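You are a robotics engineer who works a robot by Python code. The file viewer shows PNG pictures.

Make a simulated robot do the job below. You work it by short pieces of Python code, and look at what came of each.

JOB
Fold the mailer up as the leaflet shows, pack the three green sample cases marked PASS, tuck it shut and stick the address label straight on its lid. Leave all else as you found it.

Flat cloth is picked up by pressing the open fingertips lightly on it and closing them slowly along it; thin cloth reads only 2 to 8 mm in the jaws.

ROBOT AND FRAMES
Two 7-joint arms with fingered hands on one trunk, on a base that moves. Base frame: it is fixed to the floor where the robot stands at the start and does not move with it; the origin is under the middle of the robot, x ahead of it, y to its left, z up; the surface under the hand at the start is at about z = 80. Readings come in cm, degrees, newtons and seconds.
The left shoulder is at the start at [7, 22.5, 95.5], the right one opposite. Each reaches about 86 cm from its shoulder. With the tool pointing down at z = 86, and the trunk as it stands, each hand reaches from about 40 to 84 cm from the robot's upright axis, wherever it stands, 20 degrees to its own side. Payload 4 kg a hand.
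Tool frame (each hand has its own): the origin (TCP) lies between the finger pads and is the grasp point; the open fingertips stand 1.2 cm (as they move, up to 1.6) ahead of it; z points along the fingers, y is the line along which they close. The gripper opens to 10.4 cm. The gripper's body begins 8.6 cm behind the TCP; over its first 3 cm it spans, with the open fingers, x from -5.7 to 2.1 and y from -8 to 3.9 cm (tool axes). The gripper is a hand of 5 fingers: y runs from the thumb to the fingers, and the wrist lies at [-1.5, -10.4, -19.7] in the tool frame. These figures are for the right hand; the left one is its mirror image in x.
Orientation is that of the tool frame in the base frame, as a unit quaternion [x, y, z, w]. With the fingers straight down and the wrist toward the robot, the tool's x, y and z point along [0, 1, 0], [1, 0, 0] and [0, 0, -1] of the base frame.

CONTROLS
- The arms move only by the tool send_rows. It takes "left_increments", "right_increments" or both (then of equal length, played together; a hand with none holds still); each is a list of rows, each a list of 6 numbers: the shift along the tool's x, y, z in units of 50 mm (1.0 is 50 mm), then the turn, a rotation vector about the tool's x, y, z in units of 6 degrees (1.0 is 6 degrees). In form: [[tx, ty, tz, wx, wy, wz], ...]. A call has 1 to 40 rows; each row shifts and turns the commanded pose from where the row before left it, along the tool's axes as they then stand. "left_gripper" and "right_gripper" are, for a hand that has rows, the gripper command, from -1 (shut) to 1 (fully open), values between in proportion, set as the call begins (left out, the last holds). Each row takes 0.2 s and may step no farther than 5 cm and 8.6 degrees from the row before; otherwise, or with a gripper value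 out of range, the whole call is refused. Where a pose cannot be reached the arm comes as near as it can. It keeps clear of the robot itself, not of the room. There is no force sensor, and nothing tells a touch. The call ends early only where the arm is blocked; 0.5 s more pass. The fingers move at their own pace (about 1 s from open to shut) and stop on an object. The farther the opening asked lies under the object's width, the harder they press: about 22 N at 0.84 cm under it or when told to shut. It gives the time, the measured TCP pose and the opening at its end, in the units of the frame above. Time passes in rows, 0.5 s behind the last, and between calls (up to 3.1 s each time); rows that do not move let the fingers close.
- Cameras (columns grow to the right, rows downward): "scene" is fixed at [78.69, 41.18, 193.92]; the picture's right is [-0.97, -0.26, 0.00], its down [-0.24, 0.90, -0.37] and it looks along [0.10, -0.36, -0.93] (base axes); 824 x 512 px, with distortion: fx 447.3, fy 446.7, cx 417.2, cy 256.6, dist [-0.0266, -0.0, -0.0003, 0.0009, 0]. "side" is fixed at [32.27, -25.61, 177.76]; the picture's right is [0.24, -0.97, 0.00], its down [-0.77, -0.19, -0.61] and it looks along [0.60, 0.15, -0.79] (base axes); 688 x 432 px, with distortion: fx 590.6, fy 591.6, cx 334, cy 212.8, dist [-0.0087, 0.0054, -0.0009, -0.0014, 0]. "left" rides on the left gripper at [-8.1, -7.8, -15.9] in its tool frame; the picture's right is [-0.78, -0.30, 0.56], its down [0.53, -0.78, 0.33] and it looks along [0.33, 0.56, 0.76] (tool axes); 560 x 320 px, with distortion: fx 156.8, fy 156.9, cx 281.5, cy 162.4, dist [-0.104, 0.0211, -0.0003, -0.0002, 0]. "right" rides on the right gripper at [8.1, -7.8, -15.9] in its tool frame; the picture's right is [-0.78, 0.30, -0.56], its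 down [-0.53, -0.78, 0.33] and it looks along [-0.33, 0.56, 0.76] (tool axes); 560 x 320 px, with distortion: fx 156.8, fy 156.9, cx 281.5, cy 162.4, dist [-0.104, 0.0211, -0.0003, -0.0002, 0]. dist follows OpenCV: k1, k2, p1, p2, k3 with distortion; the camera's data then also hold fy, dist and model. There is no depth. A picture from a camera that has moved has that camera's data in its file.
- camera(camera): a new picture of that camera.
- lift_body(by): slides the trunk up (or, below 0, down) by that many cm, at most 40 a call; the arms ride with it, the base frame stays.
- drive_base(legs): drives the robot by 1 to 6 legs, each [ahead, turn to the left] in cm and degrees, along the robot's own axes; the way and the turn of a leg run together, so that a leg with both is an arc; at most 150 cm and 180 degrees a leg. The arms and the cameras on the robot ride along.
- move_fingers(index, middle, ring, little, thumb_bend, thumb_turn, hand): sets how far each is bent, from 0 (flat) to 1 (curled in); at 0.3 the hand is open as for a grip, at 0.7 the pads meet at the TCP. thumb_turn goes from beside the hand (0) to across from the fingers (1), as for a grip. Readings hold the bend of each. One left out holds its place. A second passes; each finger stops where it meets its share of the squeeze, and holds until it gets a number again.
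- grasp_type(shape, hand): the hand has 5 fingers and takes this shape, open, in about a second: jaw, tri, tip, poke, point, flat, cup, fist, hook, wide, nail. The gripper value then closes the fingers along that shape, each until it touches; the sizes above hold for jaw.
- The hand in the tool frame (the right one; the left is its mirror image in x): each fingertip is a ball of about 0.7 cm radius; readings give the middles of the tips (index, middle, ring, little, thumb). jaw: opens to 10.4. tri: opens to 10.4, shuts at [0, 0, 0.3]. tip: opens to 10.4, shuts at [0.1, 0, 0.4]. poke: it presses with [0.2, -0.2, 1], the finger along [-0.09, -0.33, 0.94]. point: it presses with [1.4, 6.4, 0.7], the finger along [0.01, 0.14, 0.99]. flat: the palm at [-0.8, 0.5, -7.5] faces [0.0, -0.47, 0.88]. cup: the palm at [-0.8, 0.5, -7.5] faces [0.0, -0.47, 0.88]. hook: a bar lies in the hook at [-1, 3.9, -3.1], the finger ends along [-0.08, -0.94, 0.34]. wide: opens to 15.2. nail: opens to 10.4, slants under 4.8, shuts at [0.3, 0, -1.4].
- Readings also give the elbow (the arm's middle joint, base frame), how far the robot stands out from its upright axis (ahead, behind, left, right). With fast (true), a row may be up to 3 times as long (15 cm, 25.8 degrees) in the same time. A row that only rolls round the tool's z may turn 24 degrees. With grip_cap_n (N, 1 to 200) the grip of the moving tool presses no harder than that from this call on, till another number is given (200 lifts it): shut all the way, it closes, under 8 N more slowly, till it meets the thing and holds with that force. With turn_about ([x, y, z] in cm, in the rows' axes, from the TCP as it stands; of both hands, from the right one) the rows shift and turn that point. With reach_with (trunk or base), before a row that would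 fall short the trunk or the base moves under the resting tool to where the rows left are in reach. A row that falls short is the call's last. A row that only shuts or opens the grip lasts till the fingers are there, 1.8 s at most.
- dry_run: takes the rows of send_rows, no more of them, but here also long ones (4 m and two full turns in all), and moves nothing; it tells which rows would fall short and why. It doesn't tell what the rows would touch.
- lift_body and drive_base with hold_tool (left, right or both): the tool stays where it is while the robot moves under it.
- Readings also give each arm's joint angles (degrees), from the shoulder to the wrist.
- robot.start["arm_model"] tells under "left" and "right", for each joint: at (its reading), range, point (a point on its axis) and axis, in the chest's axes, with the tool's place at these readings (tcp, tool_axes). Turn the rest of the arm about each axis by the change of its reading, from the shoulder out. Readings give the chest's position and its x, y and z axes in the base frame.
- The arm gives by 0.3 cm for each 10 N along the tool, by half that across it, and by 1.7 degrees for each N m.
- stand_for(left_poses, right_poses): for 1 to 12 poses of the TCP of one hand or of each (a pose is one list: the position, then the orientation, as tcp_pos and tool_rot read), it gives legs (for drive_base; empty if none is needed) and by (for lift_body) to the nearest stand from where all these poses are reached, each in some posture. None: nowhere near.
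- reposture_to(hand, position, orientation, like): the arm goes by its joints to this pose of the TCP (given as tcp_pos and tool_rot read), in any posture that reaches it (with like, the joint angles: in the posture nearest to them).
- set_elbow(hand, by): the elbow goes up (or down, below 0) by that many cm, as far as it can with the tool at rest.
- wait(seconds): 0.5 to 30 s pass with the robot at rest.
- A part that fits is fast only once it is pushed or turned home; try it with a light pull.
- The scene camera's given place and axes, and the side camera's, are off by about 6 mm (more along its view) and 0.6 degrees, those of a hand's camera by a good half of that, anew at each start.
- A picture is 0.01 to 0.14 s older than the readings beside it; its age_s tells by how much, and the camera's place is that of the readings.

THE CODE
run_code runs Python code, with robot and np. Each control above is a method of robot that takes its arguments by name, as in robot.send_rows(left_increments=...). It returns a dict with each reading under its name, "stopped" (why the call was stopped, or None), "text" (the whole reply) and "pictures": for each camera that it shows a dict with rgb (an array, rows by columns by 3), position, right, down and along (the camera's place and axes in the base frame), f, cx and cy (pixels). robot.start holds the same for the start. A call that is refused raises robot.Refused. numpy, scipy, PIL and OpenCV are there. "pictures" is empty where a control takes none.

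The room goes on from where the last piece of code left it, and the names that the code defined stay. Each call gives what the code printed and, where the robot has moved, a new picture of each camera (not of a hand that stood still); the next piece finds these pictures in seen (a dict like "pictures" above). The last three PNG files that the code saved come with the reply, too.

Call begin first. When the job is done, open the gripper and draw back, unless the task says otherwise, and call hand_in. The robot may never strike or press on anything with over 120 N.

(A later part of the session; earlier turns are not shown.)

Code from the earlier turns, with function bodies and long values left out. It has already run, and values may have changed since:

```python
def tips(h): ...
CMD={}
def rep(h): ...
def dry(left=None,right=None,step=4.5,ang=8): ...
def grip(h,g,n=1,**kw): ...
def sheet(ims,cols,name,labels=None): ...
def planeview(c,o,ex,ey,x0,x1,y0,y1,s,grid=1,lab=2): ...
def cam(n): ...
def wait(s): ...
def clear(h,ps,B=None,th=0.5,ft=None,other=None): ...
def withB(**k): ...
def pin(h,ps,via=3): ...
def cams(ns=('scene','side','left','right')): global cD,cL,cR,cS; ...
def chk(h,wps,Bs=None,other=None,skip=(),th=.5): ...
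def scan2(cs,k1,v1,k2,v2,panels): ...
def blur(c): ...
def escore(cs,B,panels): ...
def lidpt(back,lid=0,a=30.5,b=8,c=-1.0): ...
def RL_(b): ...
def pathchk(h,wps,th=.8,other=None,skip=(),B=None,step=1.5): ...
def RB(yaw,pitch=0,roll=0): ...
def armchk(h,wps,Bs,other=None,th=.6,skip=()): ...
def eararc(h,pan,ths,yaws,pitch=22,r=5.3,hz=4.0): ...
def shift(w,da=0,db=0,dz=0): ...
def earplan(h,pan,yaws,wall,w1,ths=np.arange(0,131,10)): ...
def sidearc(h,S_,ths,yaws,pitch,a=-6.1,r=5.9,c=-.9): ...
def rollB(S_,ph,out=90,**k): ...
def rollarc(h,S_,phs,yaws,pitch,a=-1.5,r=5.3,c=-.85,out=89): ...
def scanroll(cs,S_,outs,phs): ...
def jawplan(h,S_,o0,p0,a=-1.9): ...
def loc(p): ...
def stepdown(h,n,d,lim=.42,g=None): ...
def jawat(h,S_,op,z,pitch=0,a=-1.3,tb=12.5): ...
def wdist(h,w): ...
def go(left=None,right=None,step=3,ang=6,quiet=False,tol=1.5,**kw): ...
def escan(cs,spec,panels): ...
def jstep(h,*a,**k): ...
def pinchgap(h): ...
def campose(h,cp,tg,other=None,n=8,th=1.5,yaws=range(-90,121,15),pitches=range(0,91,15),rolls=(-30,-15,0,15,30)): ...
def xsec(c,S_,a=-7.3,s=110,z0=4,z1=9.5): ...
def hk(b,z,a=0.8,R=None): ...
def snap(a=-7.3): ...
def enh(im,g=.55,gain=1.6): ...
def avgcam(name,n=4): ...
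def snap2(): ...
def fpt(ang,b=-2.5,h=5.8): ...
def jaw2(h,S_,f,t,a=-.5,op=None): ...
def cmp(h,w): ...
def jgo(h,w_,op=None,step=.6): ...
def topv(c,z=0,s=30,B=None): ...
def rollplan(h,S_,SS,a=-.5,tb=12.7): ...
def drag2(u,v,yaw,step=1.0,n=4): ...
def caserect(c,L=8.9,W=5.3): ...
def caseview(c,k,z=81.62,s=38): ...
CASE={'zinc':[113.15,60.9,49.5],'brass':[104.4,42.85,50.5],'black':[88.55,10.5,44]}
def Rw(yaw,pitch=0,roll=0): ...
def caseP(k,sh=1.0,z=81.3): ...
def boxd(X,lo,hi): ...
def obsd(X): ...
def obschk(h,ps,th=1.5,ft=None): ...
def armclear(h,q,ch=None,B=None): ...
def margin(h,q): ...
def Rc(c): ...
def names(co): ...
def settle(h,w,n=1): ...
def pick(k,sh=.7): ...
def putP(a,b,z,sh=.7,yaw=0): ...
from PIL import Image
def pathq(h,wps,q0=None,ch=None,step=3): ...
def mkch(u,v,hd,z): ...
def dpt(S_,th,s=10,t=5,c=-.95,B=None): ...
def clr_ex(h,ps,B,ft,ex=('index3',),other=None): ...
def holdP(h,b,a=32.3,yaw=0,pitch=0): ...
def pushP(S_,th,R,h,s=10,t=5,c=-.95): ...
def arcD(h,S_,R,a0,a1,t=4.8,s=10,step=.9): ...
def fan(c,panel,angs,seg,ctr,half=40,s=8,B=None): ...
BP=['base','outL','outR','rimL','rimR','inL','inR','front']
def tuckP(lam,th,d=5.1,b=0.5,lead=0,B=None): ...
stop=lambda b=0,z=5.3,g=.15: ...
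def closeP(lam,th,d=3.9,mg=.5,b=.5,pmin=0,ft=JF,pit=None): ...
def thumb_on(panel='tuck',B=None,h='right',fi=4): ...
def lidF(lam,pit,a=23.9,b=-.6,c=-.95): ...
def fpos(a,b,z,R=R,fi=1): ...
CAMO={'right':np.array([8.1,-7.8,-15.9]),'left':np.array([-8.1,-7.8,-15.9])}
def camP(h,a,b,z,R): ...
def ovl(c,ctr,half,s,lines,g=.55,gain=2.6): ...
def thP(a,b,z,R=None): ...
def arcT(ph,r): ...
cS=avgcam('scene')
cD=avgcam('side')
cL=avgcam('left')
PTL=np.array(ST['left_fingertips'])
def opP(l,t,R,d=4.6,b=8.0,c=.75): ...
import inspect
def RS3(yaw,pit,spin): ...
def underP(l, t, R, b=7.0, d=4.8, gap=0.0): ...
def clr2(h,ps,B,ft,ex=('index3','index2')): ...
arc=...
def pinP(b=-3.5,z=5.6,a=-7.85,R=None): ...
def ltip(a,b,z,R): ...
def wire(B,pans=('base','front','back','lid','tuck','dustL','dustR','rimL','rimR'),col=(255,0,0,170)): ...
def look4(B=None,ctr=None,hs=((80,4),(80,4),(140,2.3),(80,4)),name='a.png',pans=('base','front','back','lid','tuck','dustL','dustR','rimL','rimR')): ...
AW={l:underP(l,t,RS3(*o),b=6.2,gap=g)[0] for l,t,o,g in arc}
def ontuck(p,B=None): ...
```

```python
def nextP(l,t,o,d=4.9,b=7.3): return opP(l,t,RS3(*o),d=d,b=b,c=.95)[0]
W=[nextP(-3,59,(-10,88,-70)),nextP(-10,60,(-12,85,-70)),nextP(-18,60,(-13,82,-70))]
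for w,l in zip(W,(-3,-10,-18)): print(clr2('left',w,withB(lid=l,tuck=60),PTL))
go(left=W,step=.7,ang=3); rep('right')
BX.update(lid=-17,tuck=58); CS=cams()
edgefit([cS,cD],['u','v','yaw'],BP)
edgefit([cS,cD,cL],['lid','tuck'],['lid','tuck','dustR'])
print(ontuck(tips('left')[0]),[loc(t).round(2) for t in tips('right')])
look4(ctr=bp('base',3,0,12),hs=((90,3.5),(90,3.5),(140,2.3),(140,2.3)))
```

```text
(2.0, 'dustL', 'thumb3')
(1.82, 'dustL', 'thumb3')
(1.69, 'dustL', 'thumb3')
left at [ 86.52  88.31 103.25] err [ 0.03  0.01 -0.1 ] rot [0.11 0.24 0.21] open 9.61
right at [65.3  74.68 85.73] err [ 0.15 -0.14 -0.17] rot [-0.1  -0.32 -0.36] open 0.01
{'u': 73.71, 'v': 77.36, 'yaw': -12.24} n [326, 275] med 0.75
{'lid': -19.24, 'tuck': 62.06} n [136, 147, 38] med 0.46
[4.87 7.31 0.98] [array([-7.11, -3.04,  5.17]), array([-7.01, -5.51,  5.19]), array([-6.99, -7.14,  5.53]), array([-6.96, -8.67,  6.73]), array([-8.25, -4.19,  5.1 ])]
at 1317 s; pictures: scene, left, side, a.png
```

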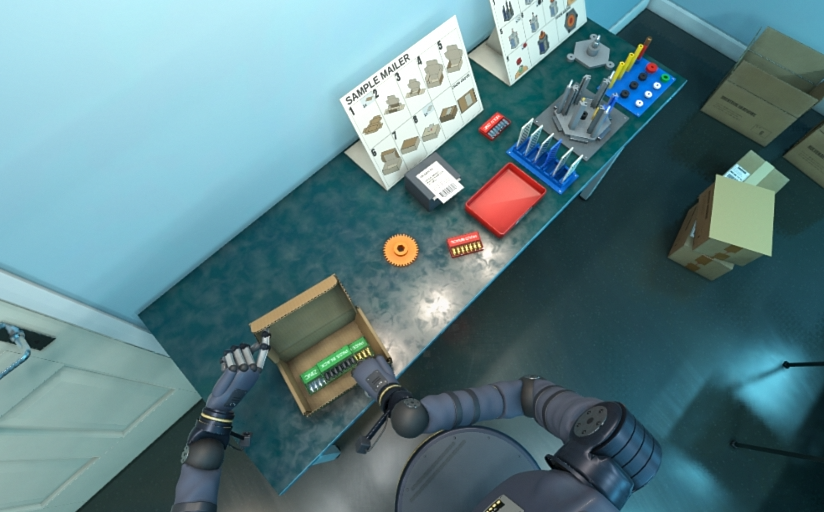

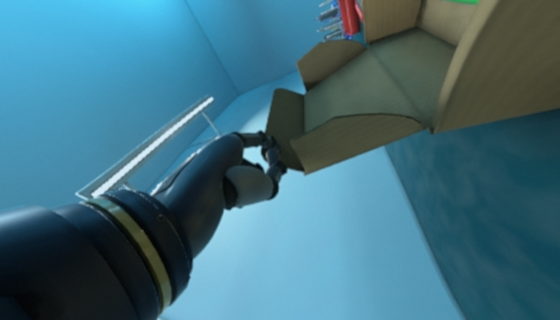

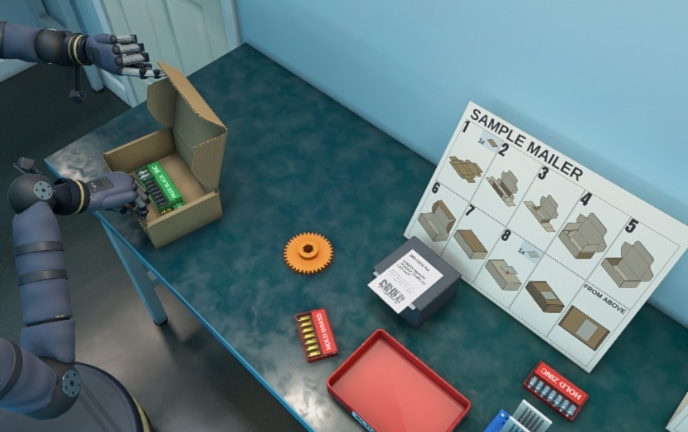

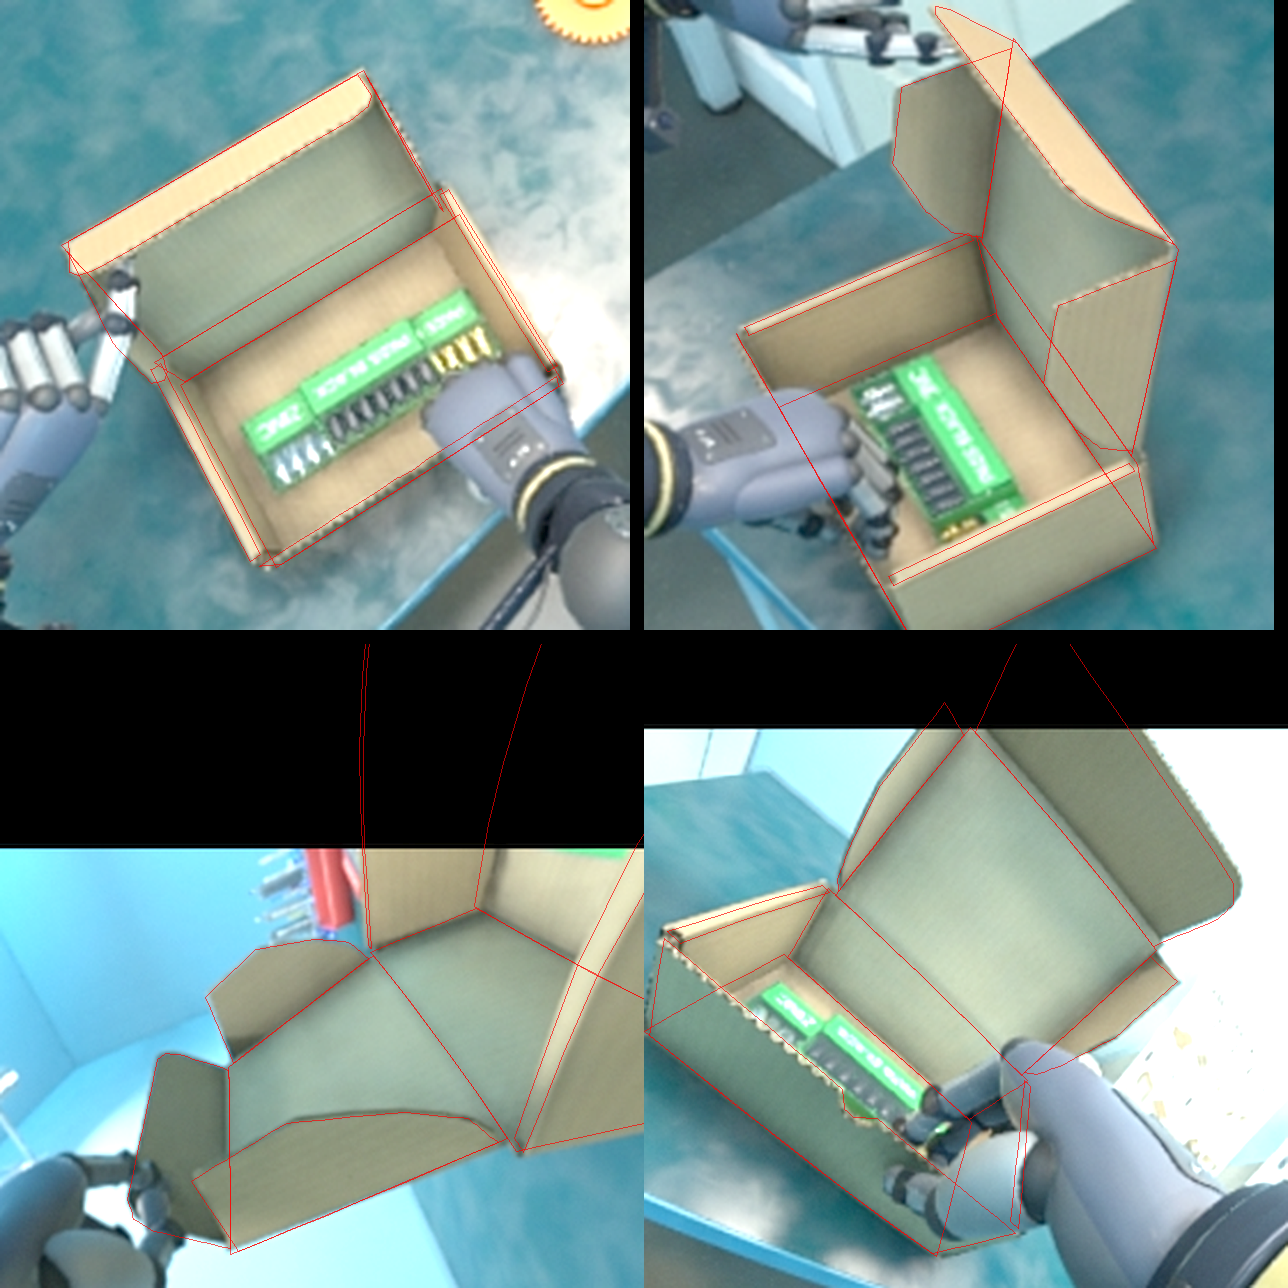

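```python
W=[nextP(-26,62,(-13,79,-70)),nextP(-34,62,(-13,76,-70))]
for w,l in zip(W,(-26,-34)): print(clr2('left',w,withB(lid=l,tuck=62),PTL))
go(left=W,step=.7,ang=3); wait(30)
BX.update(lid=-34,tuck=62); CS=cams()
edgefit([cS,cD],['u','v','yaw'],BP)
edgefit([cS,cD,cL],['lid','tuck'],['lid','tuck','dustR'])
print(ontuck(tips('left')[0]))
look4(ctr=bp('base',3,0,12),hs=((90,3.5),(90,3.5),(140,2.3),(140,2.3)))
```

```text
(1.44, 'dustL', 'thumb3')
(1.31, 'dustL', 'thumb3')
left at [ 90.63  87.55 102.45] err [ 0.05 -0.05  0.12] rot [-0.05 -0.03  0.05] open 9.61
{'u': 73.72, 'v': 76.97, 'yaw': -12.32} n [298, 283] med 0.74
{'lid': -34.06, 'tuck': 58.89} n [145, 133, 32] med 0.25
[4.93 7.76 1.31]
at 1348 s; pictures: scene, left, side, a.png
```

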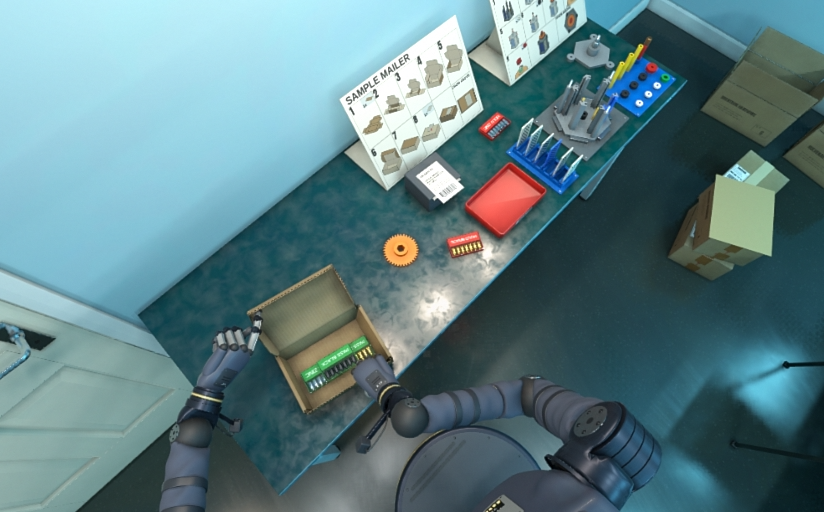

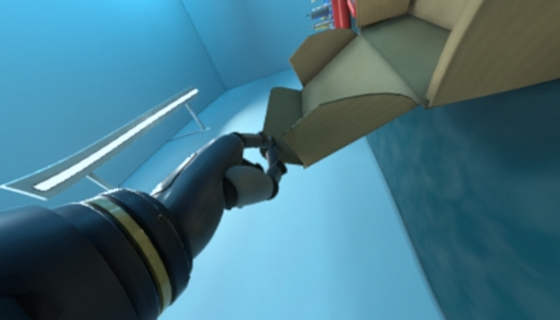

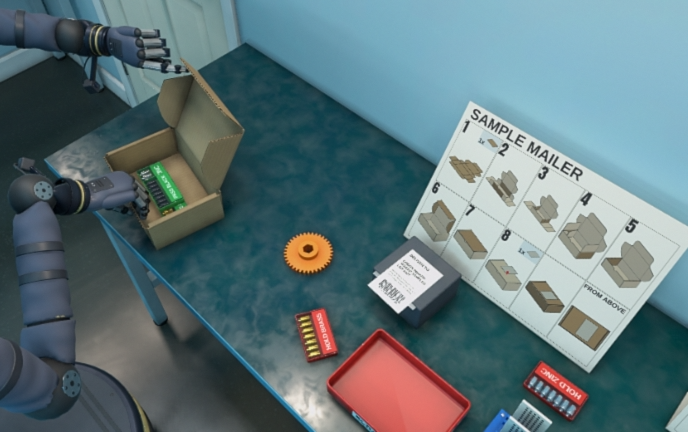

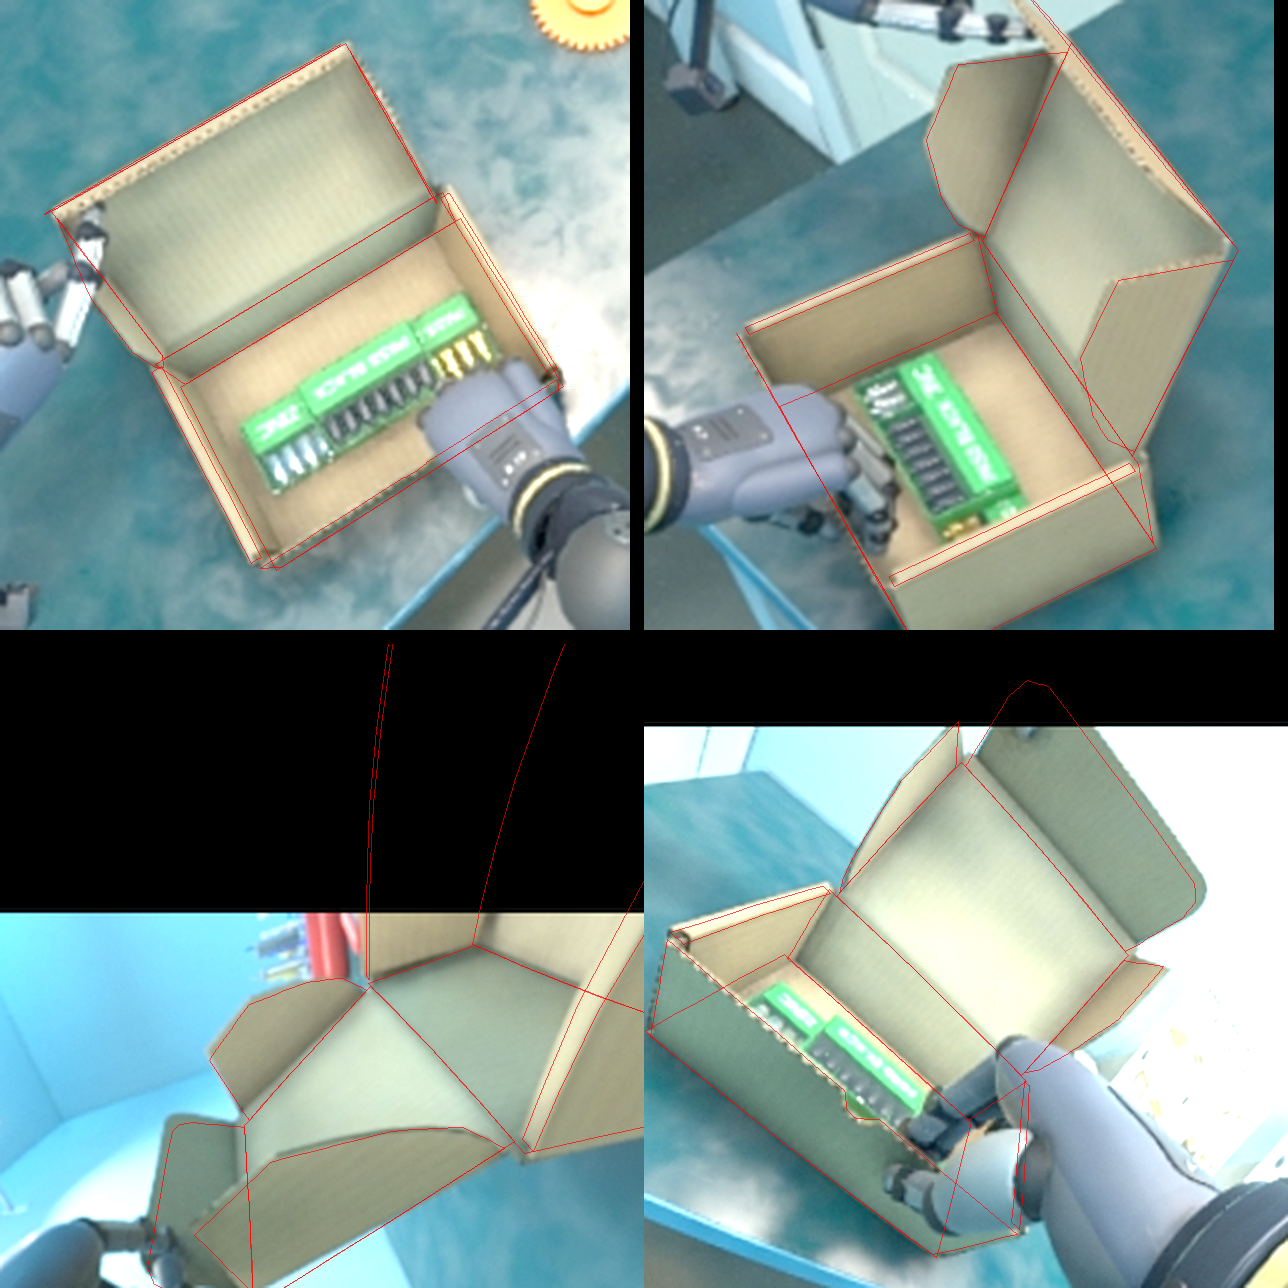

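```python
BX['v']=77.2; wait(20)
W=[nextP(-26,63,(-13,79,-70),b=7.4),nextP(-18,66,(-13,82,-70),b=7.4),nextP(-10,69,(-12,85,-70),b=7.4),nextP(-2,72,(-10,88,-70),b=7.4)]
go(left=W,step=.7,ang=3)
BX.update(lid=-8,tuck=72); CS=cams()
edgefit([cS,cD,cL],['lid','tuck'],['lid','tuck','dustR'],rng=(10,8,6,4,3,2))
print(ontuck(tips('left')[0]))
look4(ctr=bp('base',3,0,12),hs=((90,3.5),(90,3.5),(140,2.3),(140,2.3)))
```

```text
left at [ 81.27  89.69 101.95] err [-0.04  0.13 -0.03] rot [-0.19  0.17  0.15] open 9.63
{'lid': -12.44, 'tuck': 70.37} n [131, 127, 59] med 0.3
[7.13 7.46 3.17]
at 1372 s; pictures: scene, left, side, a.png
```

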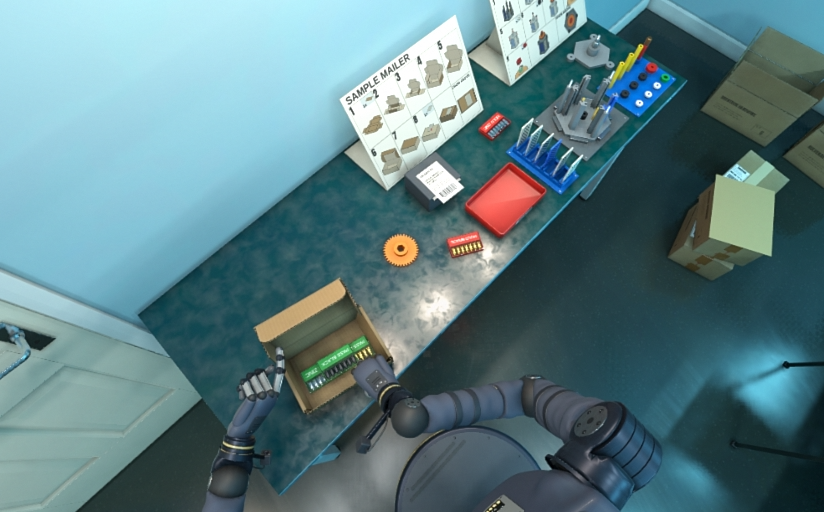

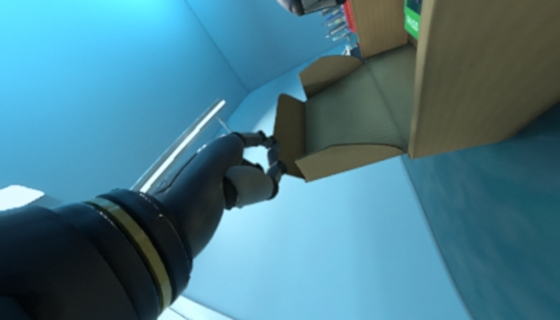

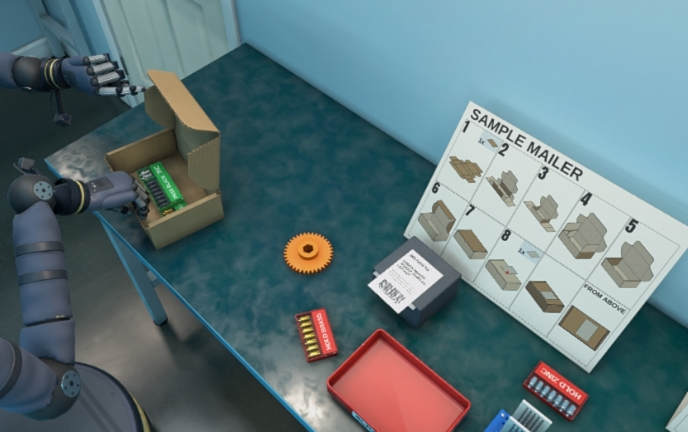

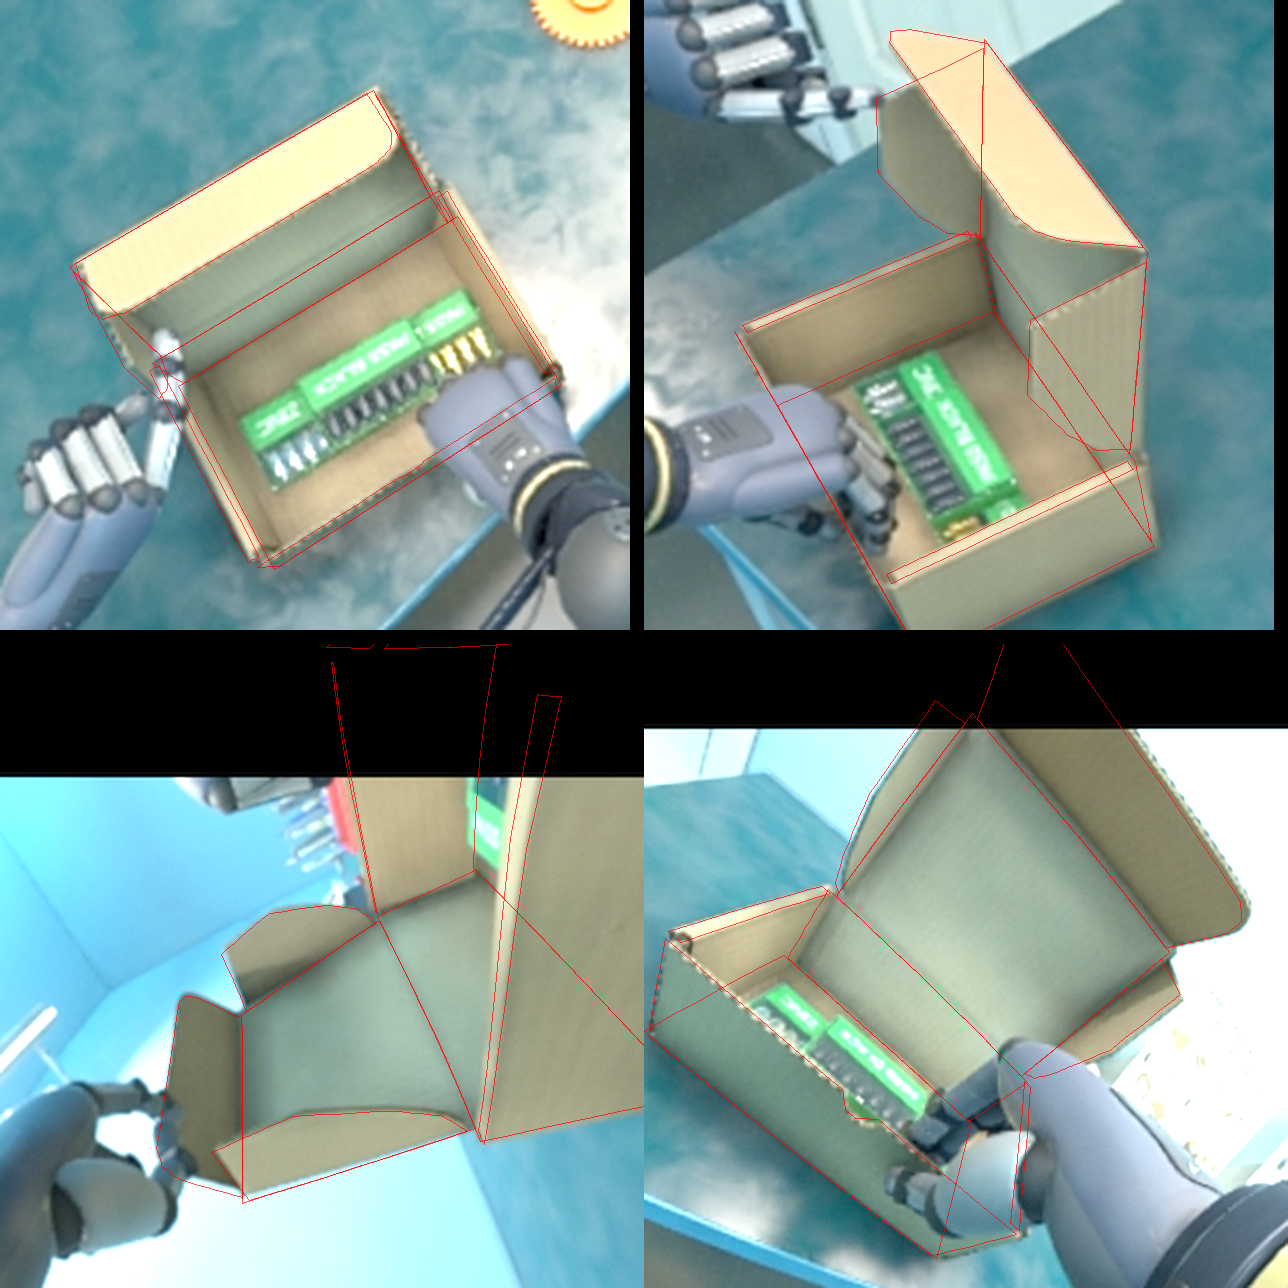

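```python
BX['v']=77.05
pL,RL=CMD['left']
W=[shift((pL,RL),-4,1,0),shift((pL,RL),-9,10,0)]
pathchk('left',W,th=1.2)
go(left=W,step=2)
grip('right',1.5/5.2-1,3); grip('right',3.4/5.2-1,3)
pR,RR_=CMD['right']
go(right=[shift((pR,RR_),0,0,4.5)],step=1.2)
CS=cams()
edgefit([cS,cD],['u','v','yaw'],BP)
look4(ctr=bp('base',0,0,6),hs=((70,4.5),(70,4.5),(140,2.3),(140,2.3)),pans=('base','front','rimL','rimR','inL','inR'))
```

```text
left 10 {}
left at [ 74.63 101.5  101.91] err [-0.02  0.25 -0.07] rot [-0.19  0.17  0.15] open 9.63
right at [64.91 74.74 90.37] err [-0.25 -0.08 -0.03] rot [-0.06 -0.37  0.16] open 3.31
{'u': 73.86, 'v': 76.92, 'yaw': -12.88} n [309, 283] med 0.8
at 1379 s; pictures: scene, right, left, side, a.png
```

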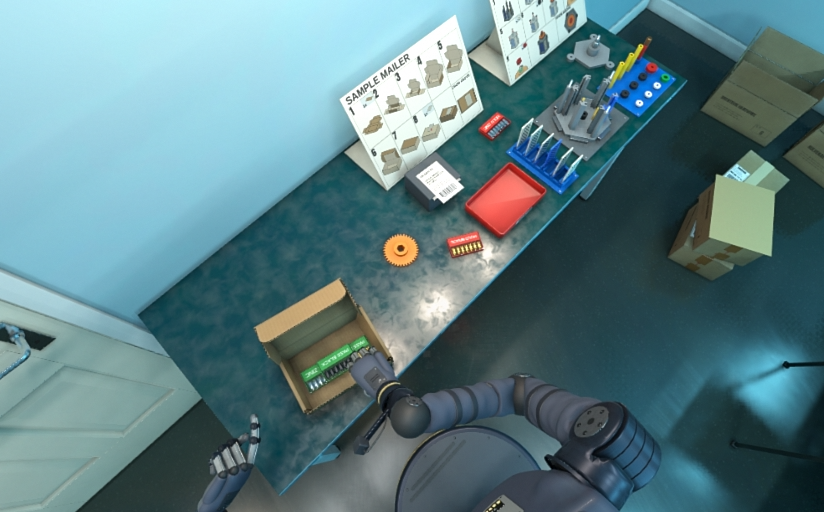

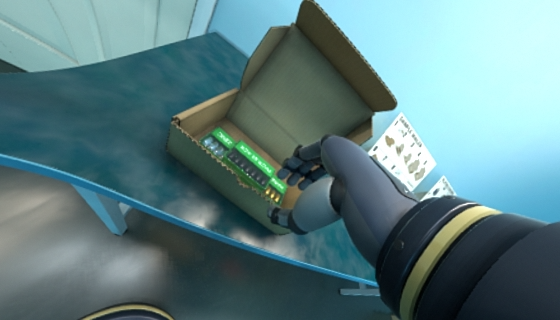

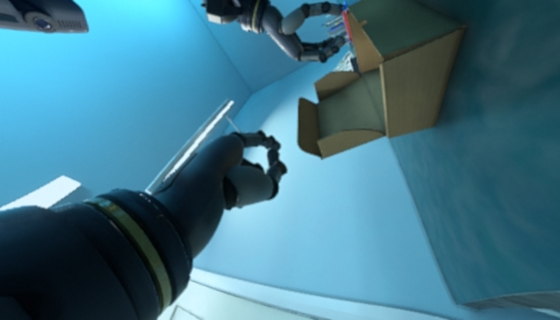

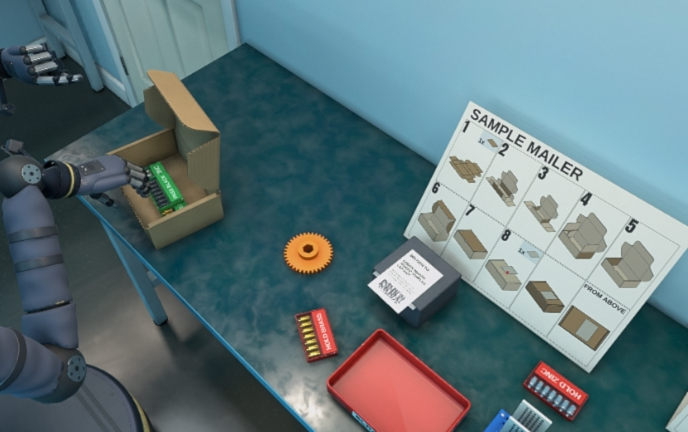

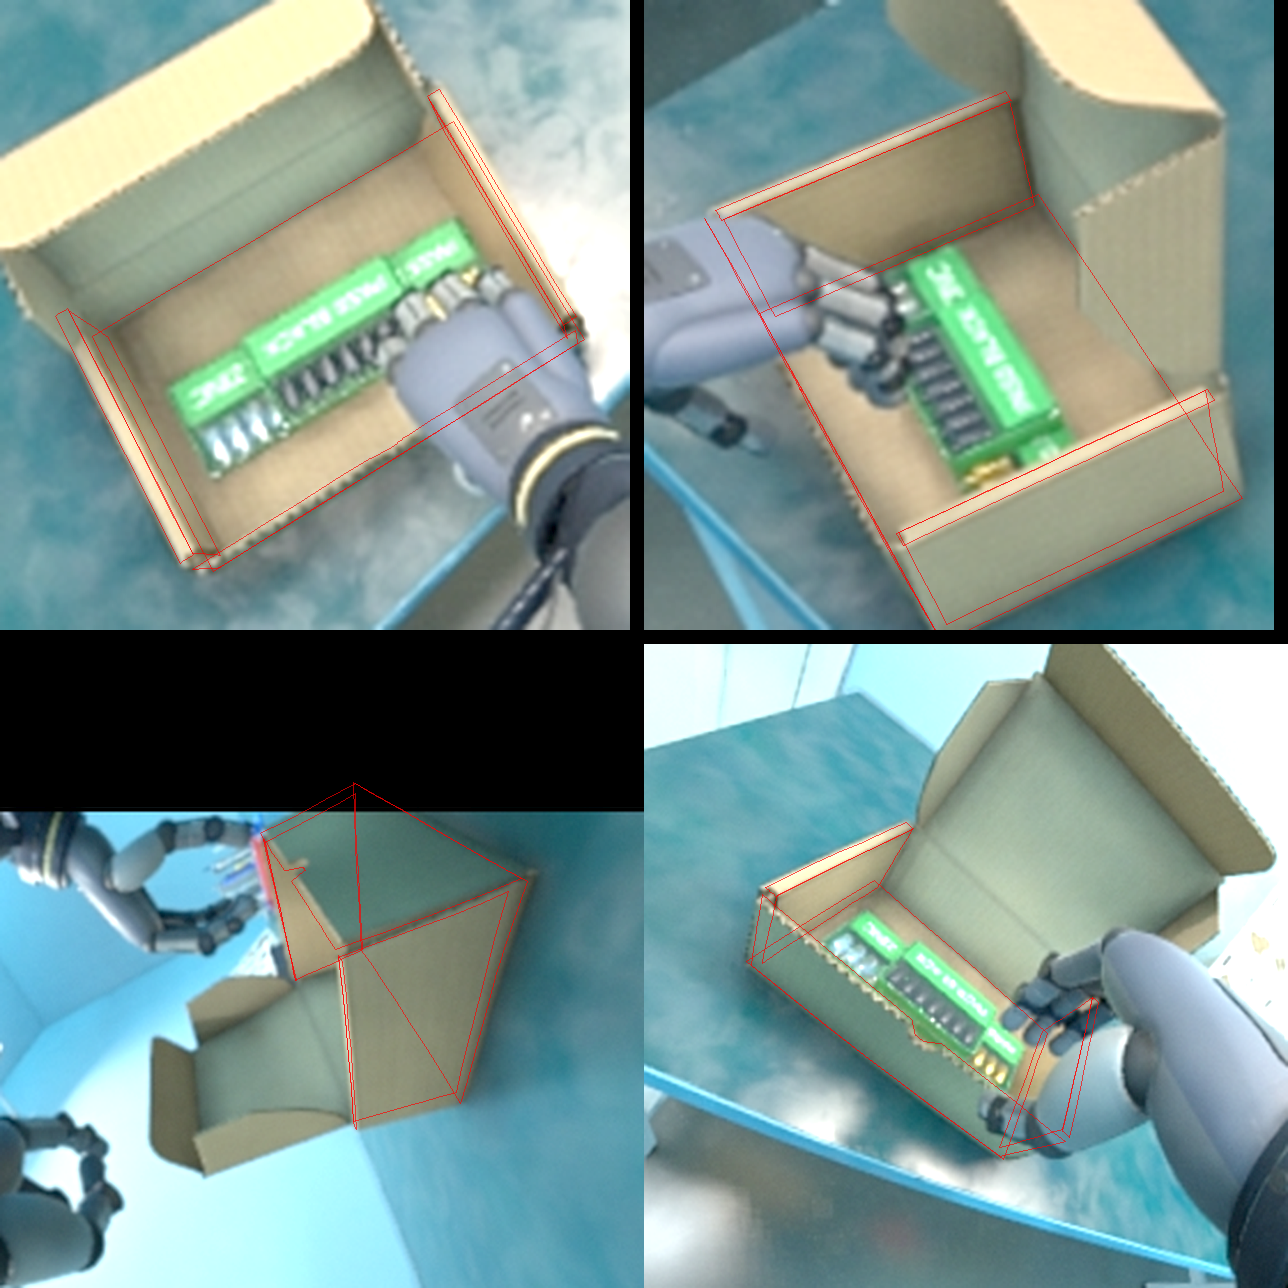

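```python
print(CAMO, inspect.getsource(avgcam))
for cand in [(-9,-8,21,RB(0,15)),(-7,-9,20,RB(0,15)),(-11,-11.1,19.5,RB(0,12))]:
    w=camP('right',*cand); print(loc(w[0]).round(1),clear('right',w,th=2),round(wdist('right',w)))
w=camP('right',-8,-8,22,RB(0,15))
pathchk('right',[w],th=1.5)
go(right=[w],step=2.5)
cR1=cam('right')
im=enh(Image.fromarray(cR1['rgb']).resize((1680,960),Image.LANCZOS),.7,1.5); im.save('a.png')
```

```text
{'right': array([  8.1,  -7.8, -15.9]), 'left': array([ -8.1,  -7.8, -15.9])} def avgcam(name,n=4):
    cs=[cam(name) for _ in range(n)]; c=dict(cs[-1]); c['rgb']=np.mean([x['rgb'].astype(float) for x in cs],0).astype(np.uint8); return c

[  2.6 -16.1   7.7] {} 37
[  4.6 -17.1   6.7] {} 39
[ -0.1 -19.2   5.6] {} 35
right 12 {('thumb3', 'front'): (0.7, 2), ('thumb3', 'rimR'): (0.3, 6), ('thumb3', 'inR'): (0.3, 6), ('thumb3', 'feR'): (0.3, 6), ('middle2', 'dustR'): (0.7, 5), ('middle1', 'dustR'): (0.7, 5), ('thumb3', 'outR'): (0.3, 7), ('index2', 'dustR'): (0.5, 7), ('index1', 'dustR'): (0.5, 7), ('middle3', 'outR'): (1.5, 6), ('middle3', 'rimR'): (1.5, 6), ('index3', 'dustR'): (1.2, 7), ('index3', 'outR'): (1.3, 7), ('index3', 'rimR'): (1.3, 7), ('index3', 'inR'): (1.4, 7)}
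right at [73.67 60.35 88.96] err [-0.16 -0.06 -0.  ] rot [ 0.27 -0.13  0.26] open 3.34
at 1381 s; pictures: scene, right, side, a.png
```

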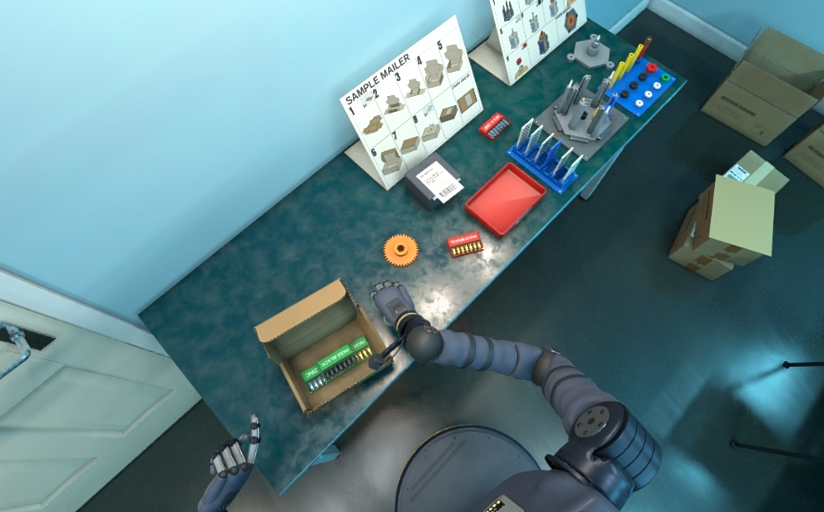

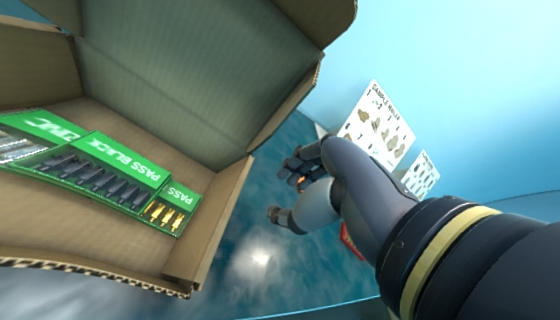

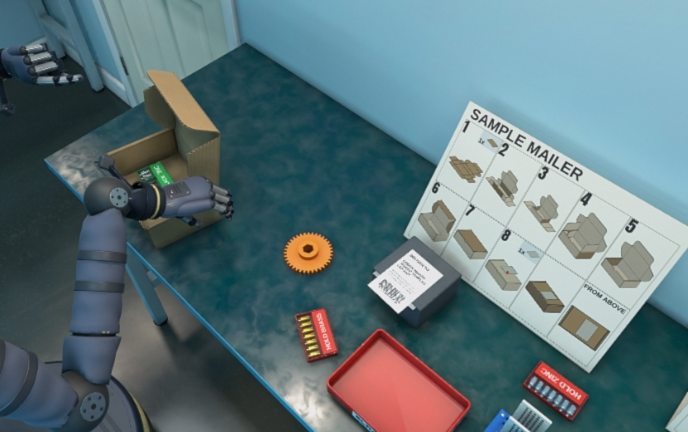

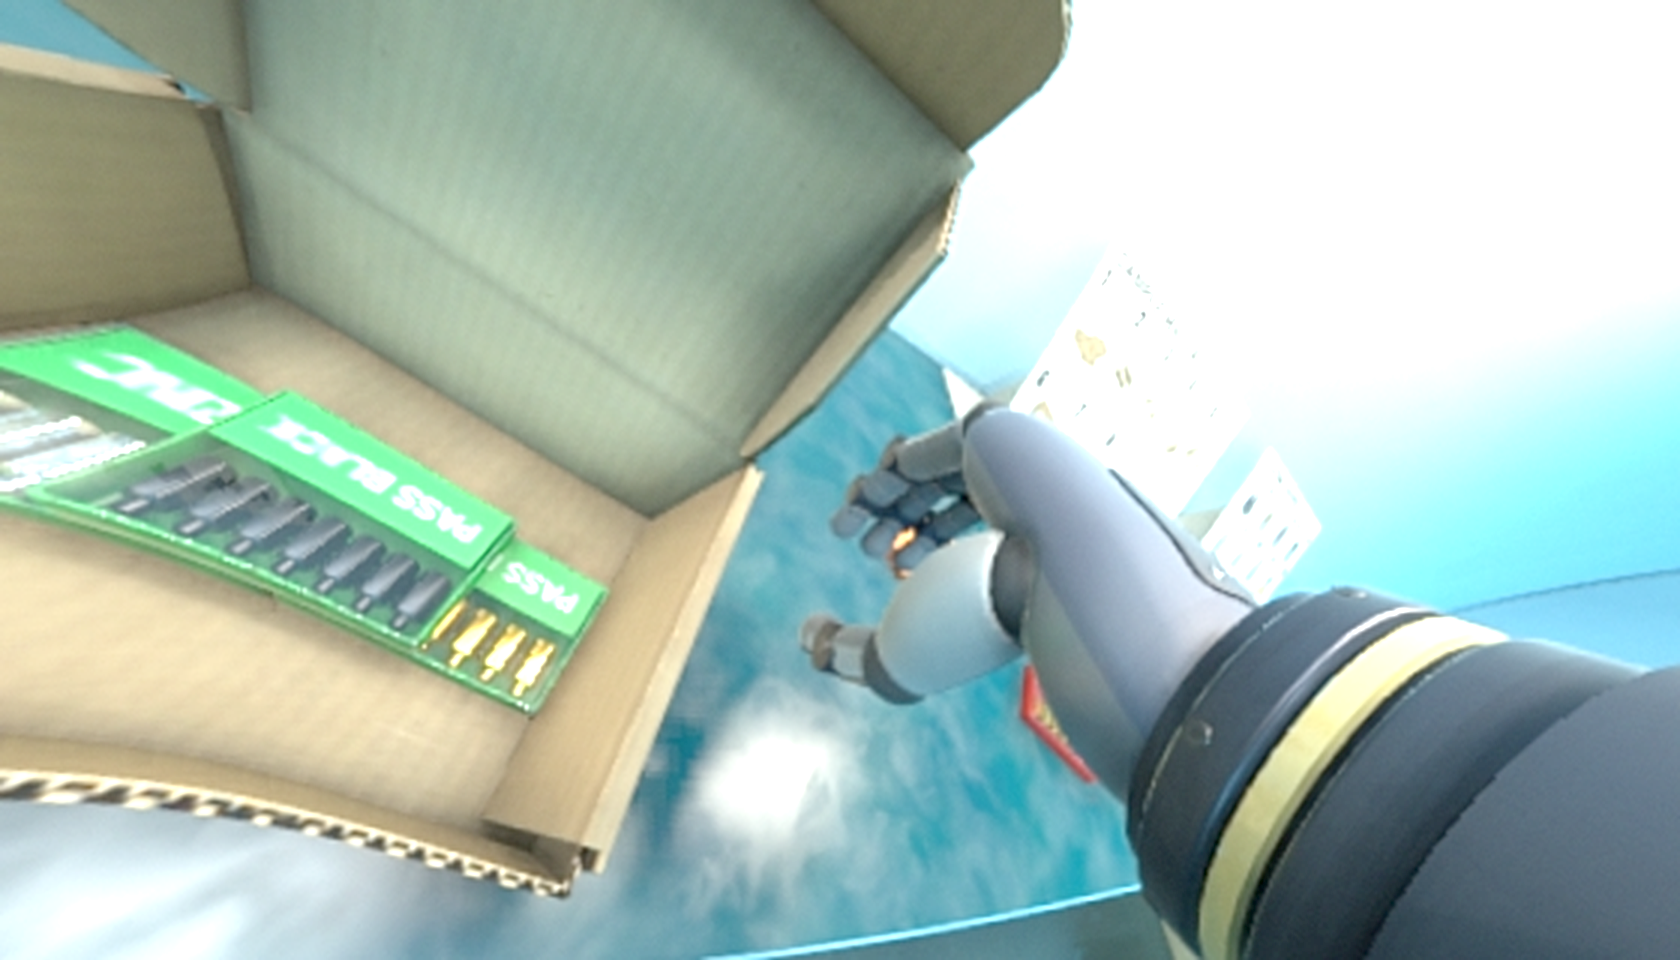

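```python
edgefit([cS,cD,cR1],['u','v','yaw'],['outL','outR','rimL','rimR','front','back'])
cols={90:(255,0,0,200),80:(0,255,0,200),70:(0,0,255,200)}
lines=[]
for a,c in cols.items(): lines+=[([bp('inR',x,y,-.12,withB(inR=a)) for x,y in PAN['inR'][2]],c,str(a))]
lines+=wire(BX,('rimR','front','back'),(255,255,0,150))
a=ovl(cR1,bp('base',-1,-9,3),(70,90),6,lines,.7,1.5)
Rb,tb=ptf('base')
b=enh(planeview(cR1,bp('base',0,0,1.6),-Rb[:,1],Rb[:,0],-12,13,-9,9,40),.7,1.5)
sheet([a,b],2,'a.png'); print(CASE)
```

```text
{'u': 73.7, 'v': 76.71, 'yaw': -12.75} n [188, 209, 115] med 0.75
{'zinc': [113.15, 60.9, 49.5], 'brass': [104.4, 42.85, 50.5], 'black': (88.4, 10.45, 44)}
at 1381 s; pictures: a.png
```

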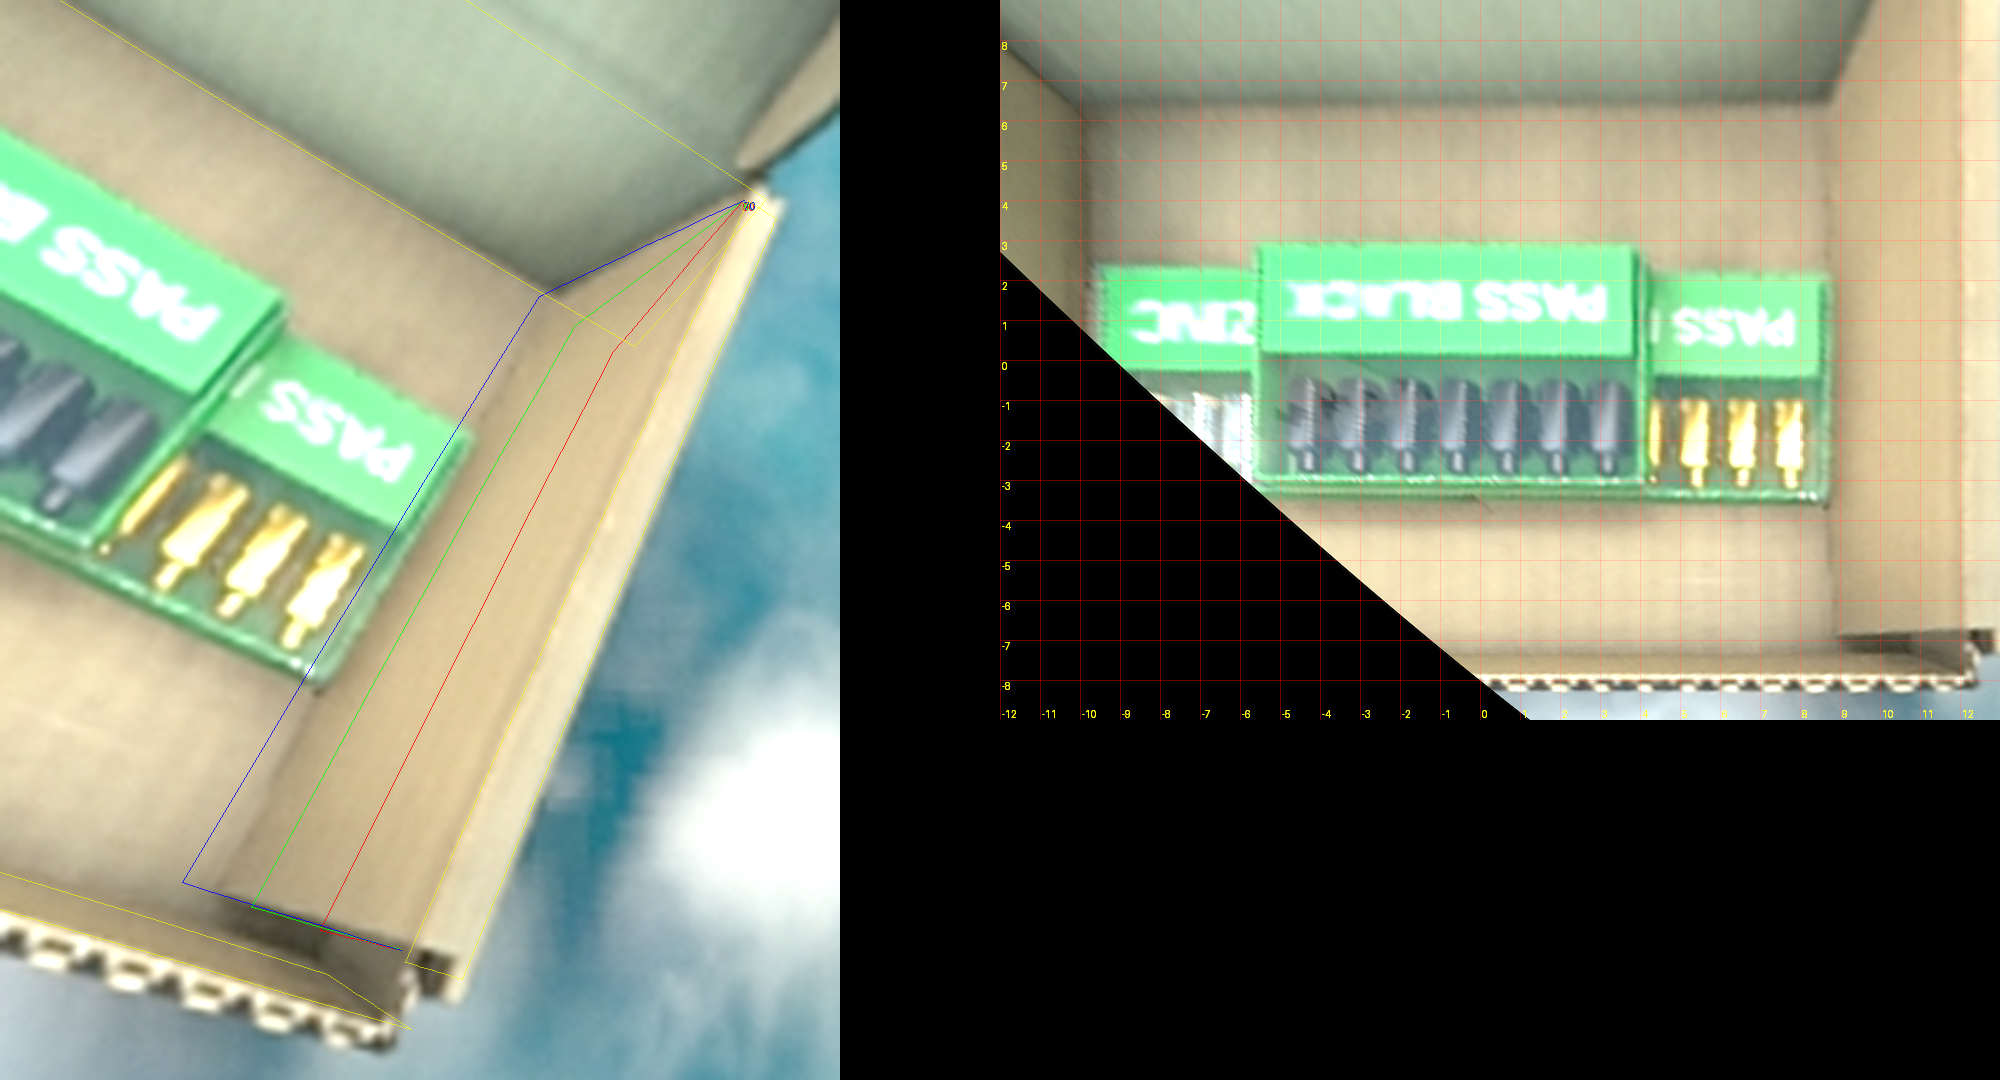

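```python
BX.update(inR=73,u=73.72,v=76.8,yaw=-12.75)
JP2=[((7.6,10.5),(13.2,9.6)),((7.4,7.0),(12.8,6.4)),((7.4,4.8),(12.6,4.5)),((7.8,3.3),(12.55,3.3)),((8.7,2.75),(12.55,2.9)),((9.4,2.55),(12.55,2.7))]
ws=[jaw2('right','R',f,t,a=-3.9) for f,t in JP2]
for w_,op,pit in ws: print(round(op,2),round(pit),round(wdist('right',w_)))
grip('right',4.0/5.2-1,3)
W=[shift(CMD['right'],-2,-3,4.5),(bp('base',-4.5,-18,13.5),RB(50,12)),shift(ws[0][0],0,-3,1),ws[0][0]]
pathchk('right',W+[w[0] for w in ws[1:4]],th=1.2)
print([(a,c) for a,b,c,d in pathq('right',W,step=5)])
r=dry(right=W+[w[0] for w in ws[1:]])
```

```text
4.25 9 43
4.01 6 44
3.79 3 45
3.33 0 45
2.43 -2 45
1.73 -3 45
right 33 {('thumb3', 'outR'): (0.3, 30), ('thumb3', 'rimR'): (0.5, 28), ('thumb3', 'feR'): (0.7, 30), ('palm', 'dustR'): (1.0, 30)}
[(35, (4, 24)), (33, (4, 19)), (32, (4, 17)), (32, (4, 16)), (31, (4, 15)), (31, (4, 14)), (31, (4, 15)), (31, (4, 15)), (32, (4, 16)), (33, (4, 20)), (35, (4, 23)), (37, (4, 27)), (39, (4, 31)), (40, (4, 35)), (42, (4, 39)), (43, (4, 41))]
every row is in reach
right fingertips at the last pose, as now bent (base frame): [[93.3, 26.7, 82.7], [94.6, 25.6, 82.7], [95.8, 24.4, 83.1], [97.1, 23.6, 84.3], [90.0, 22.2, 83.0]]
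at 1382 s; pictures: scene, right, side
```

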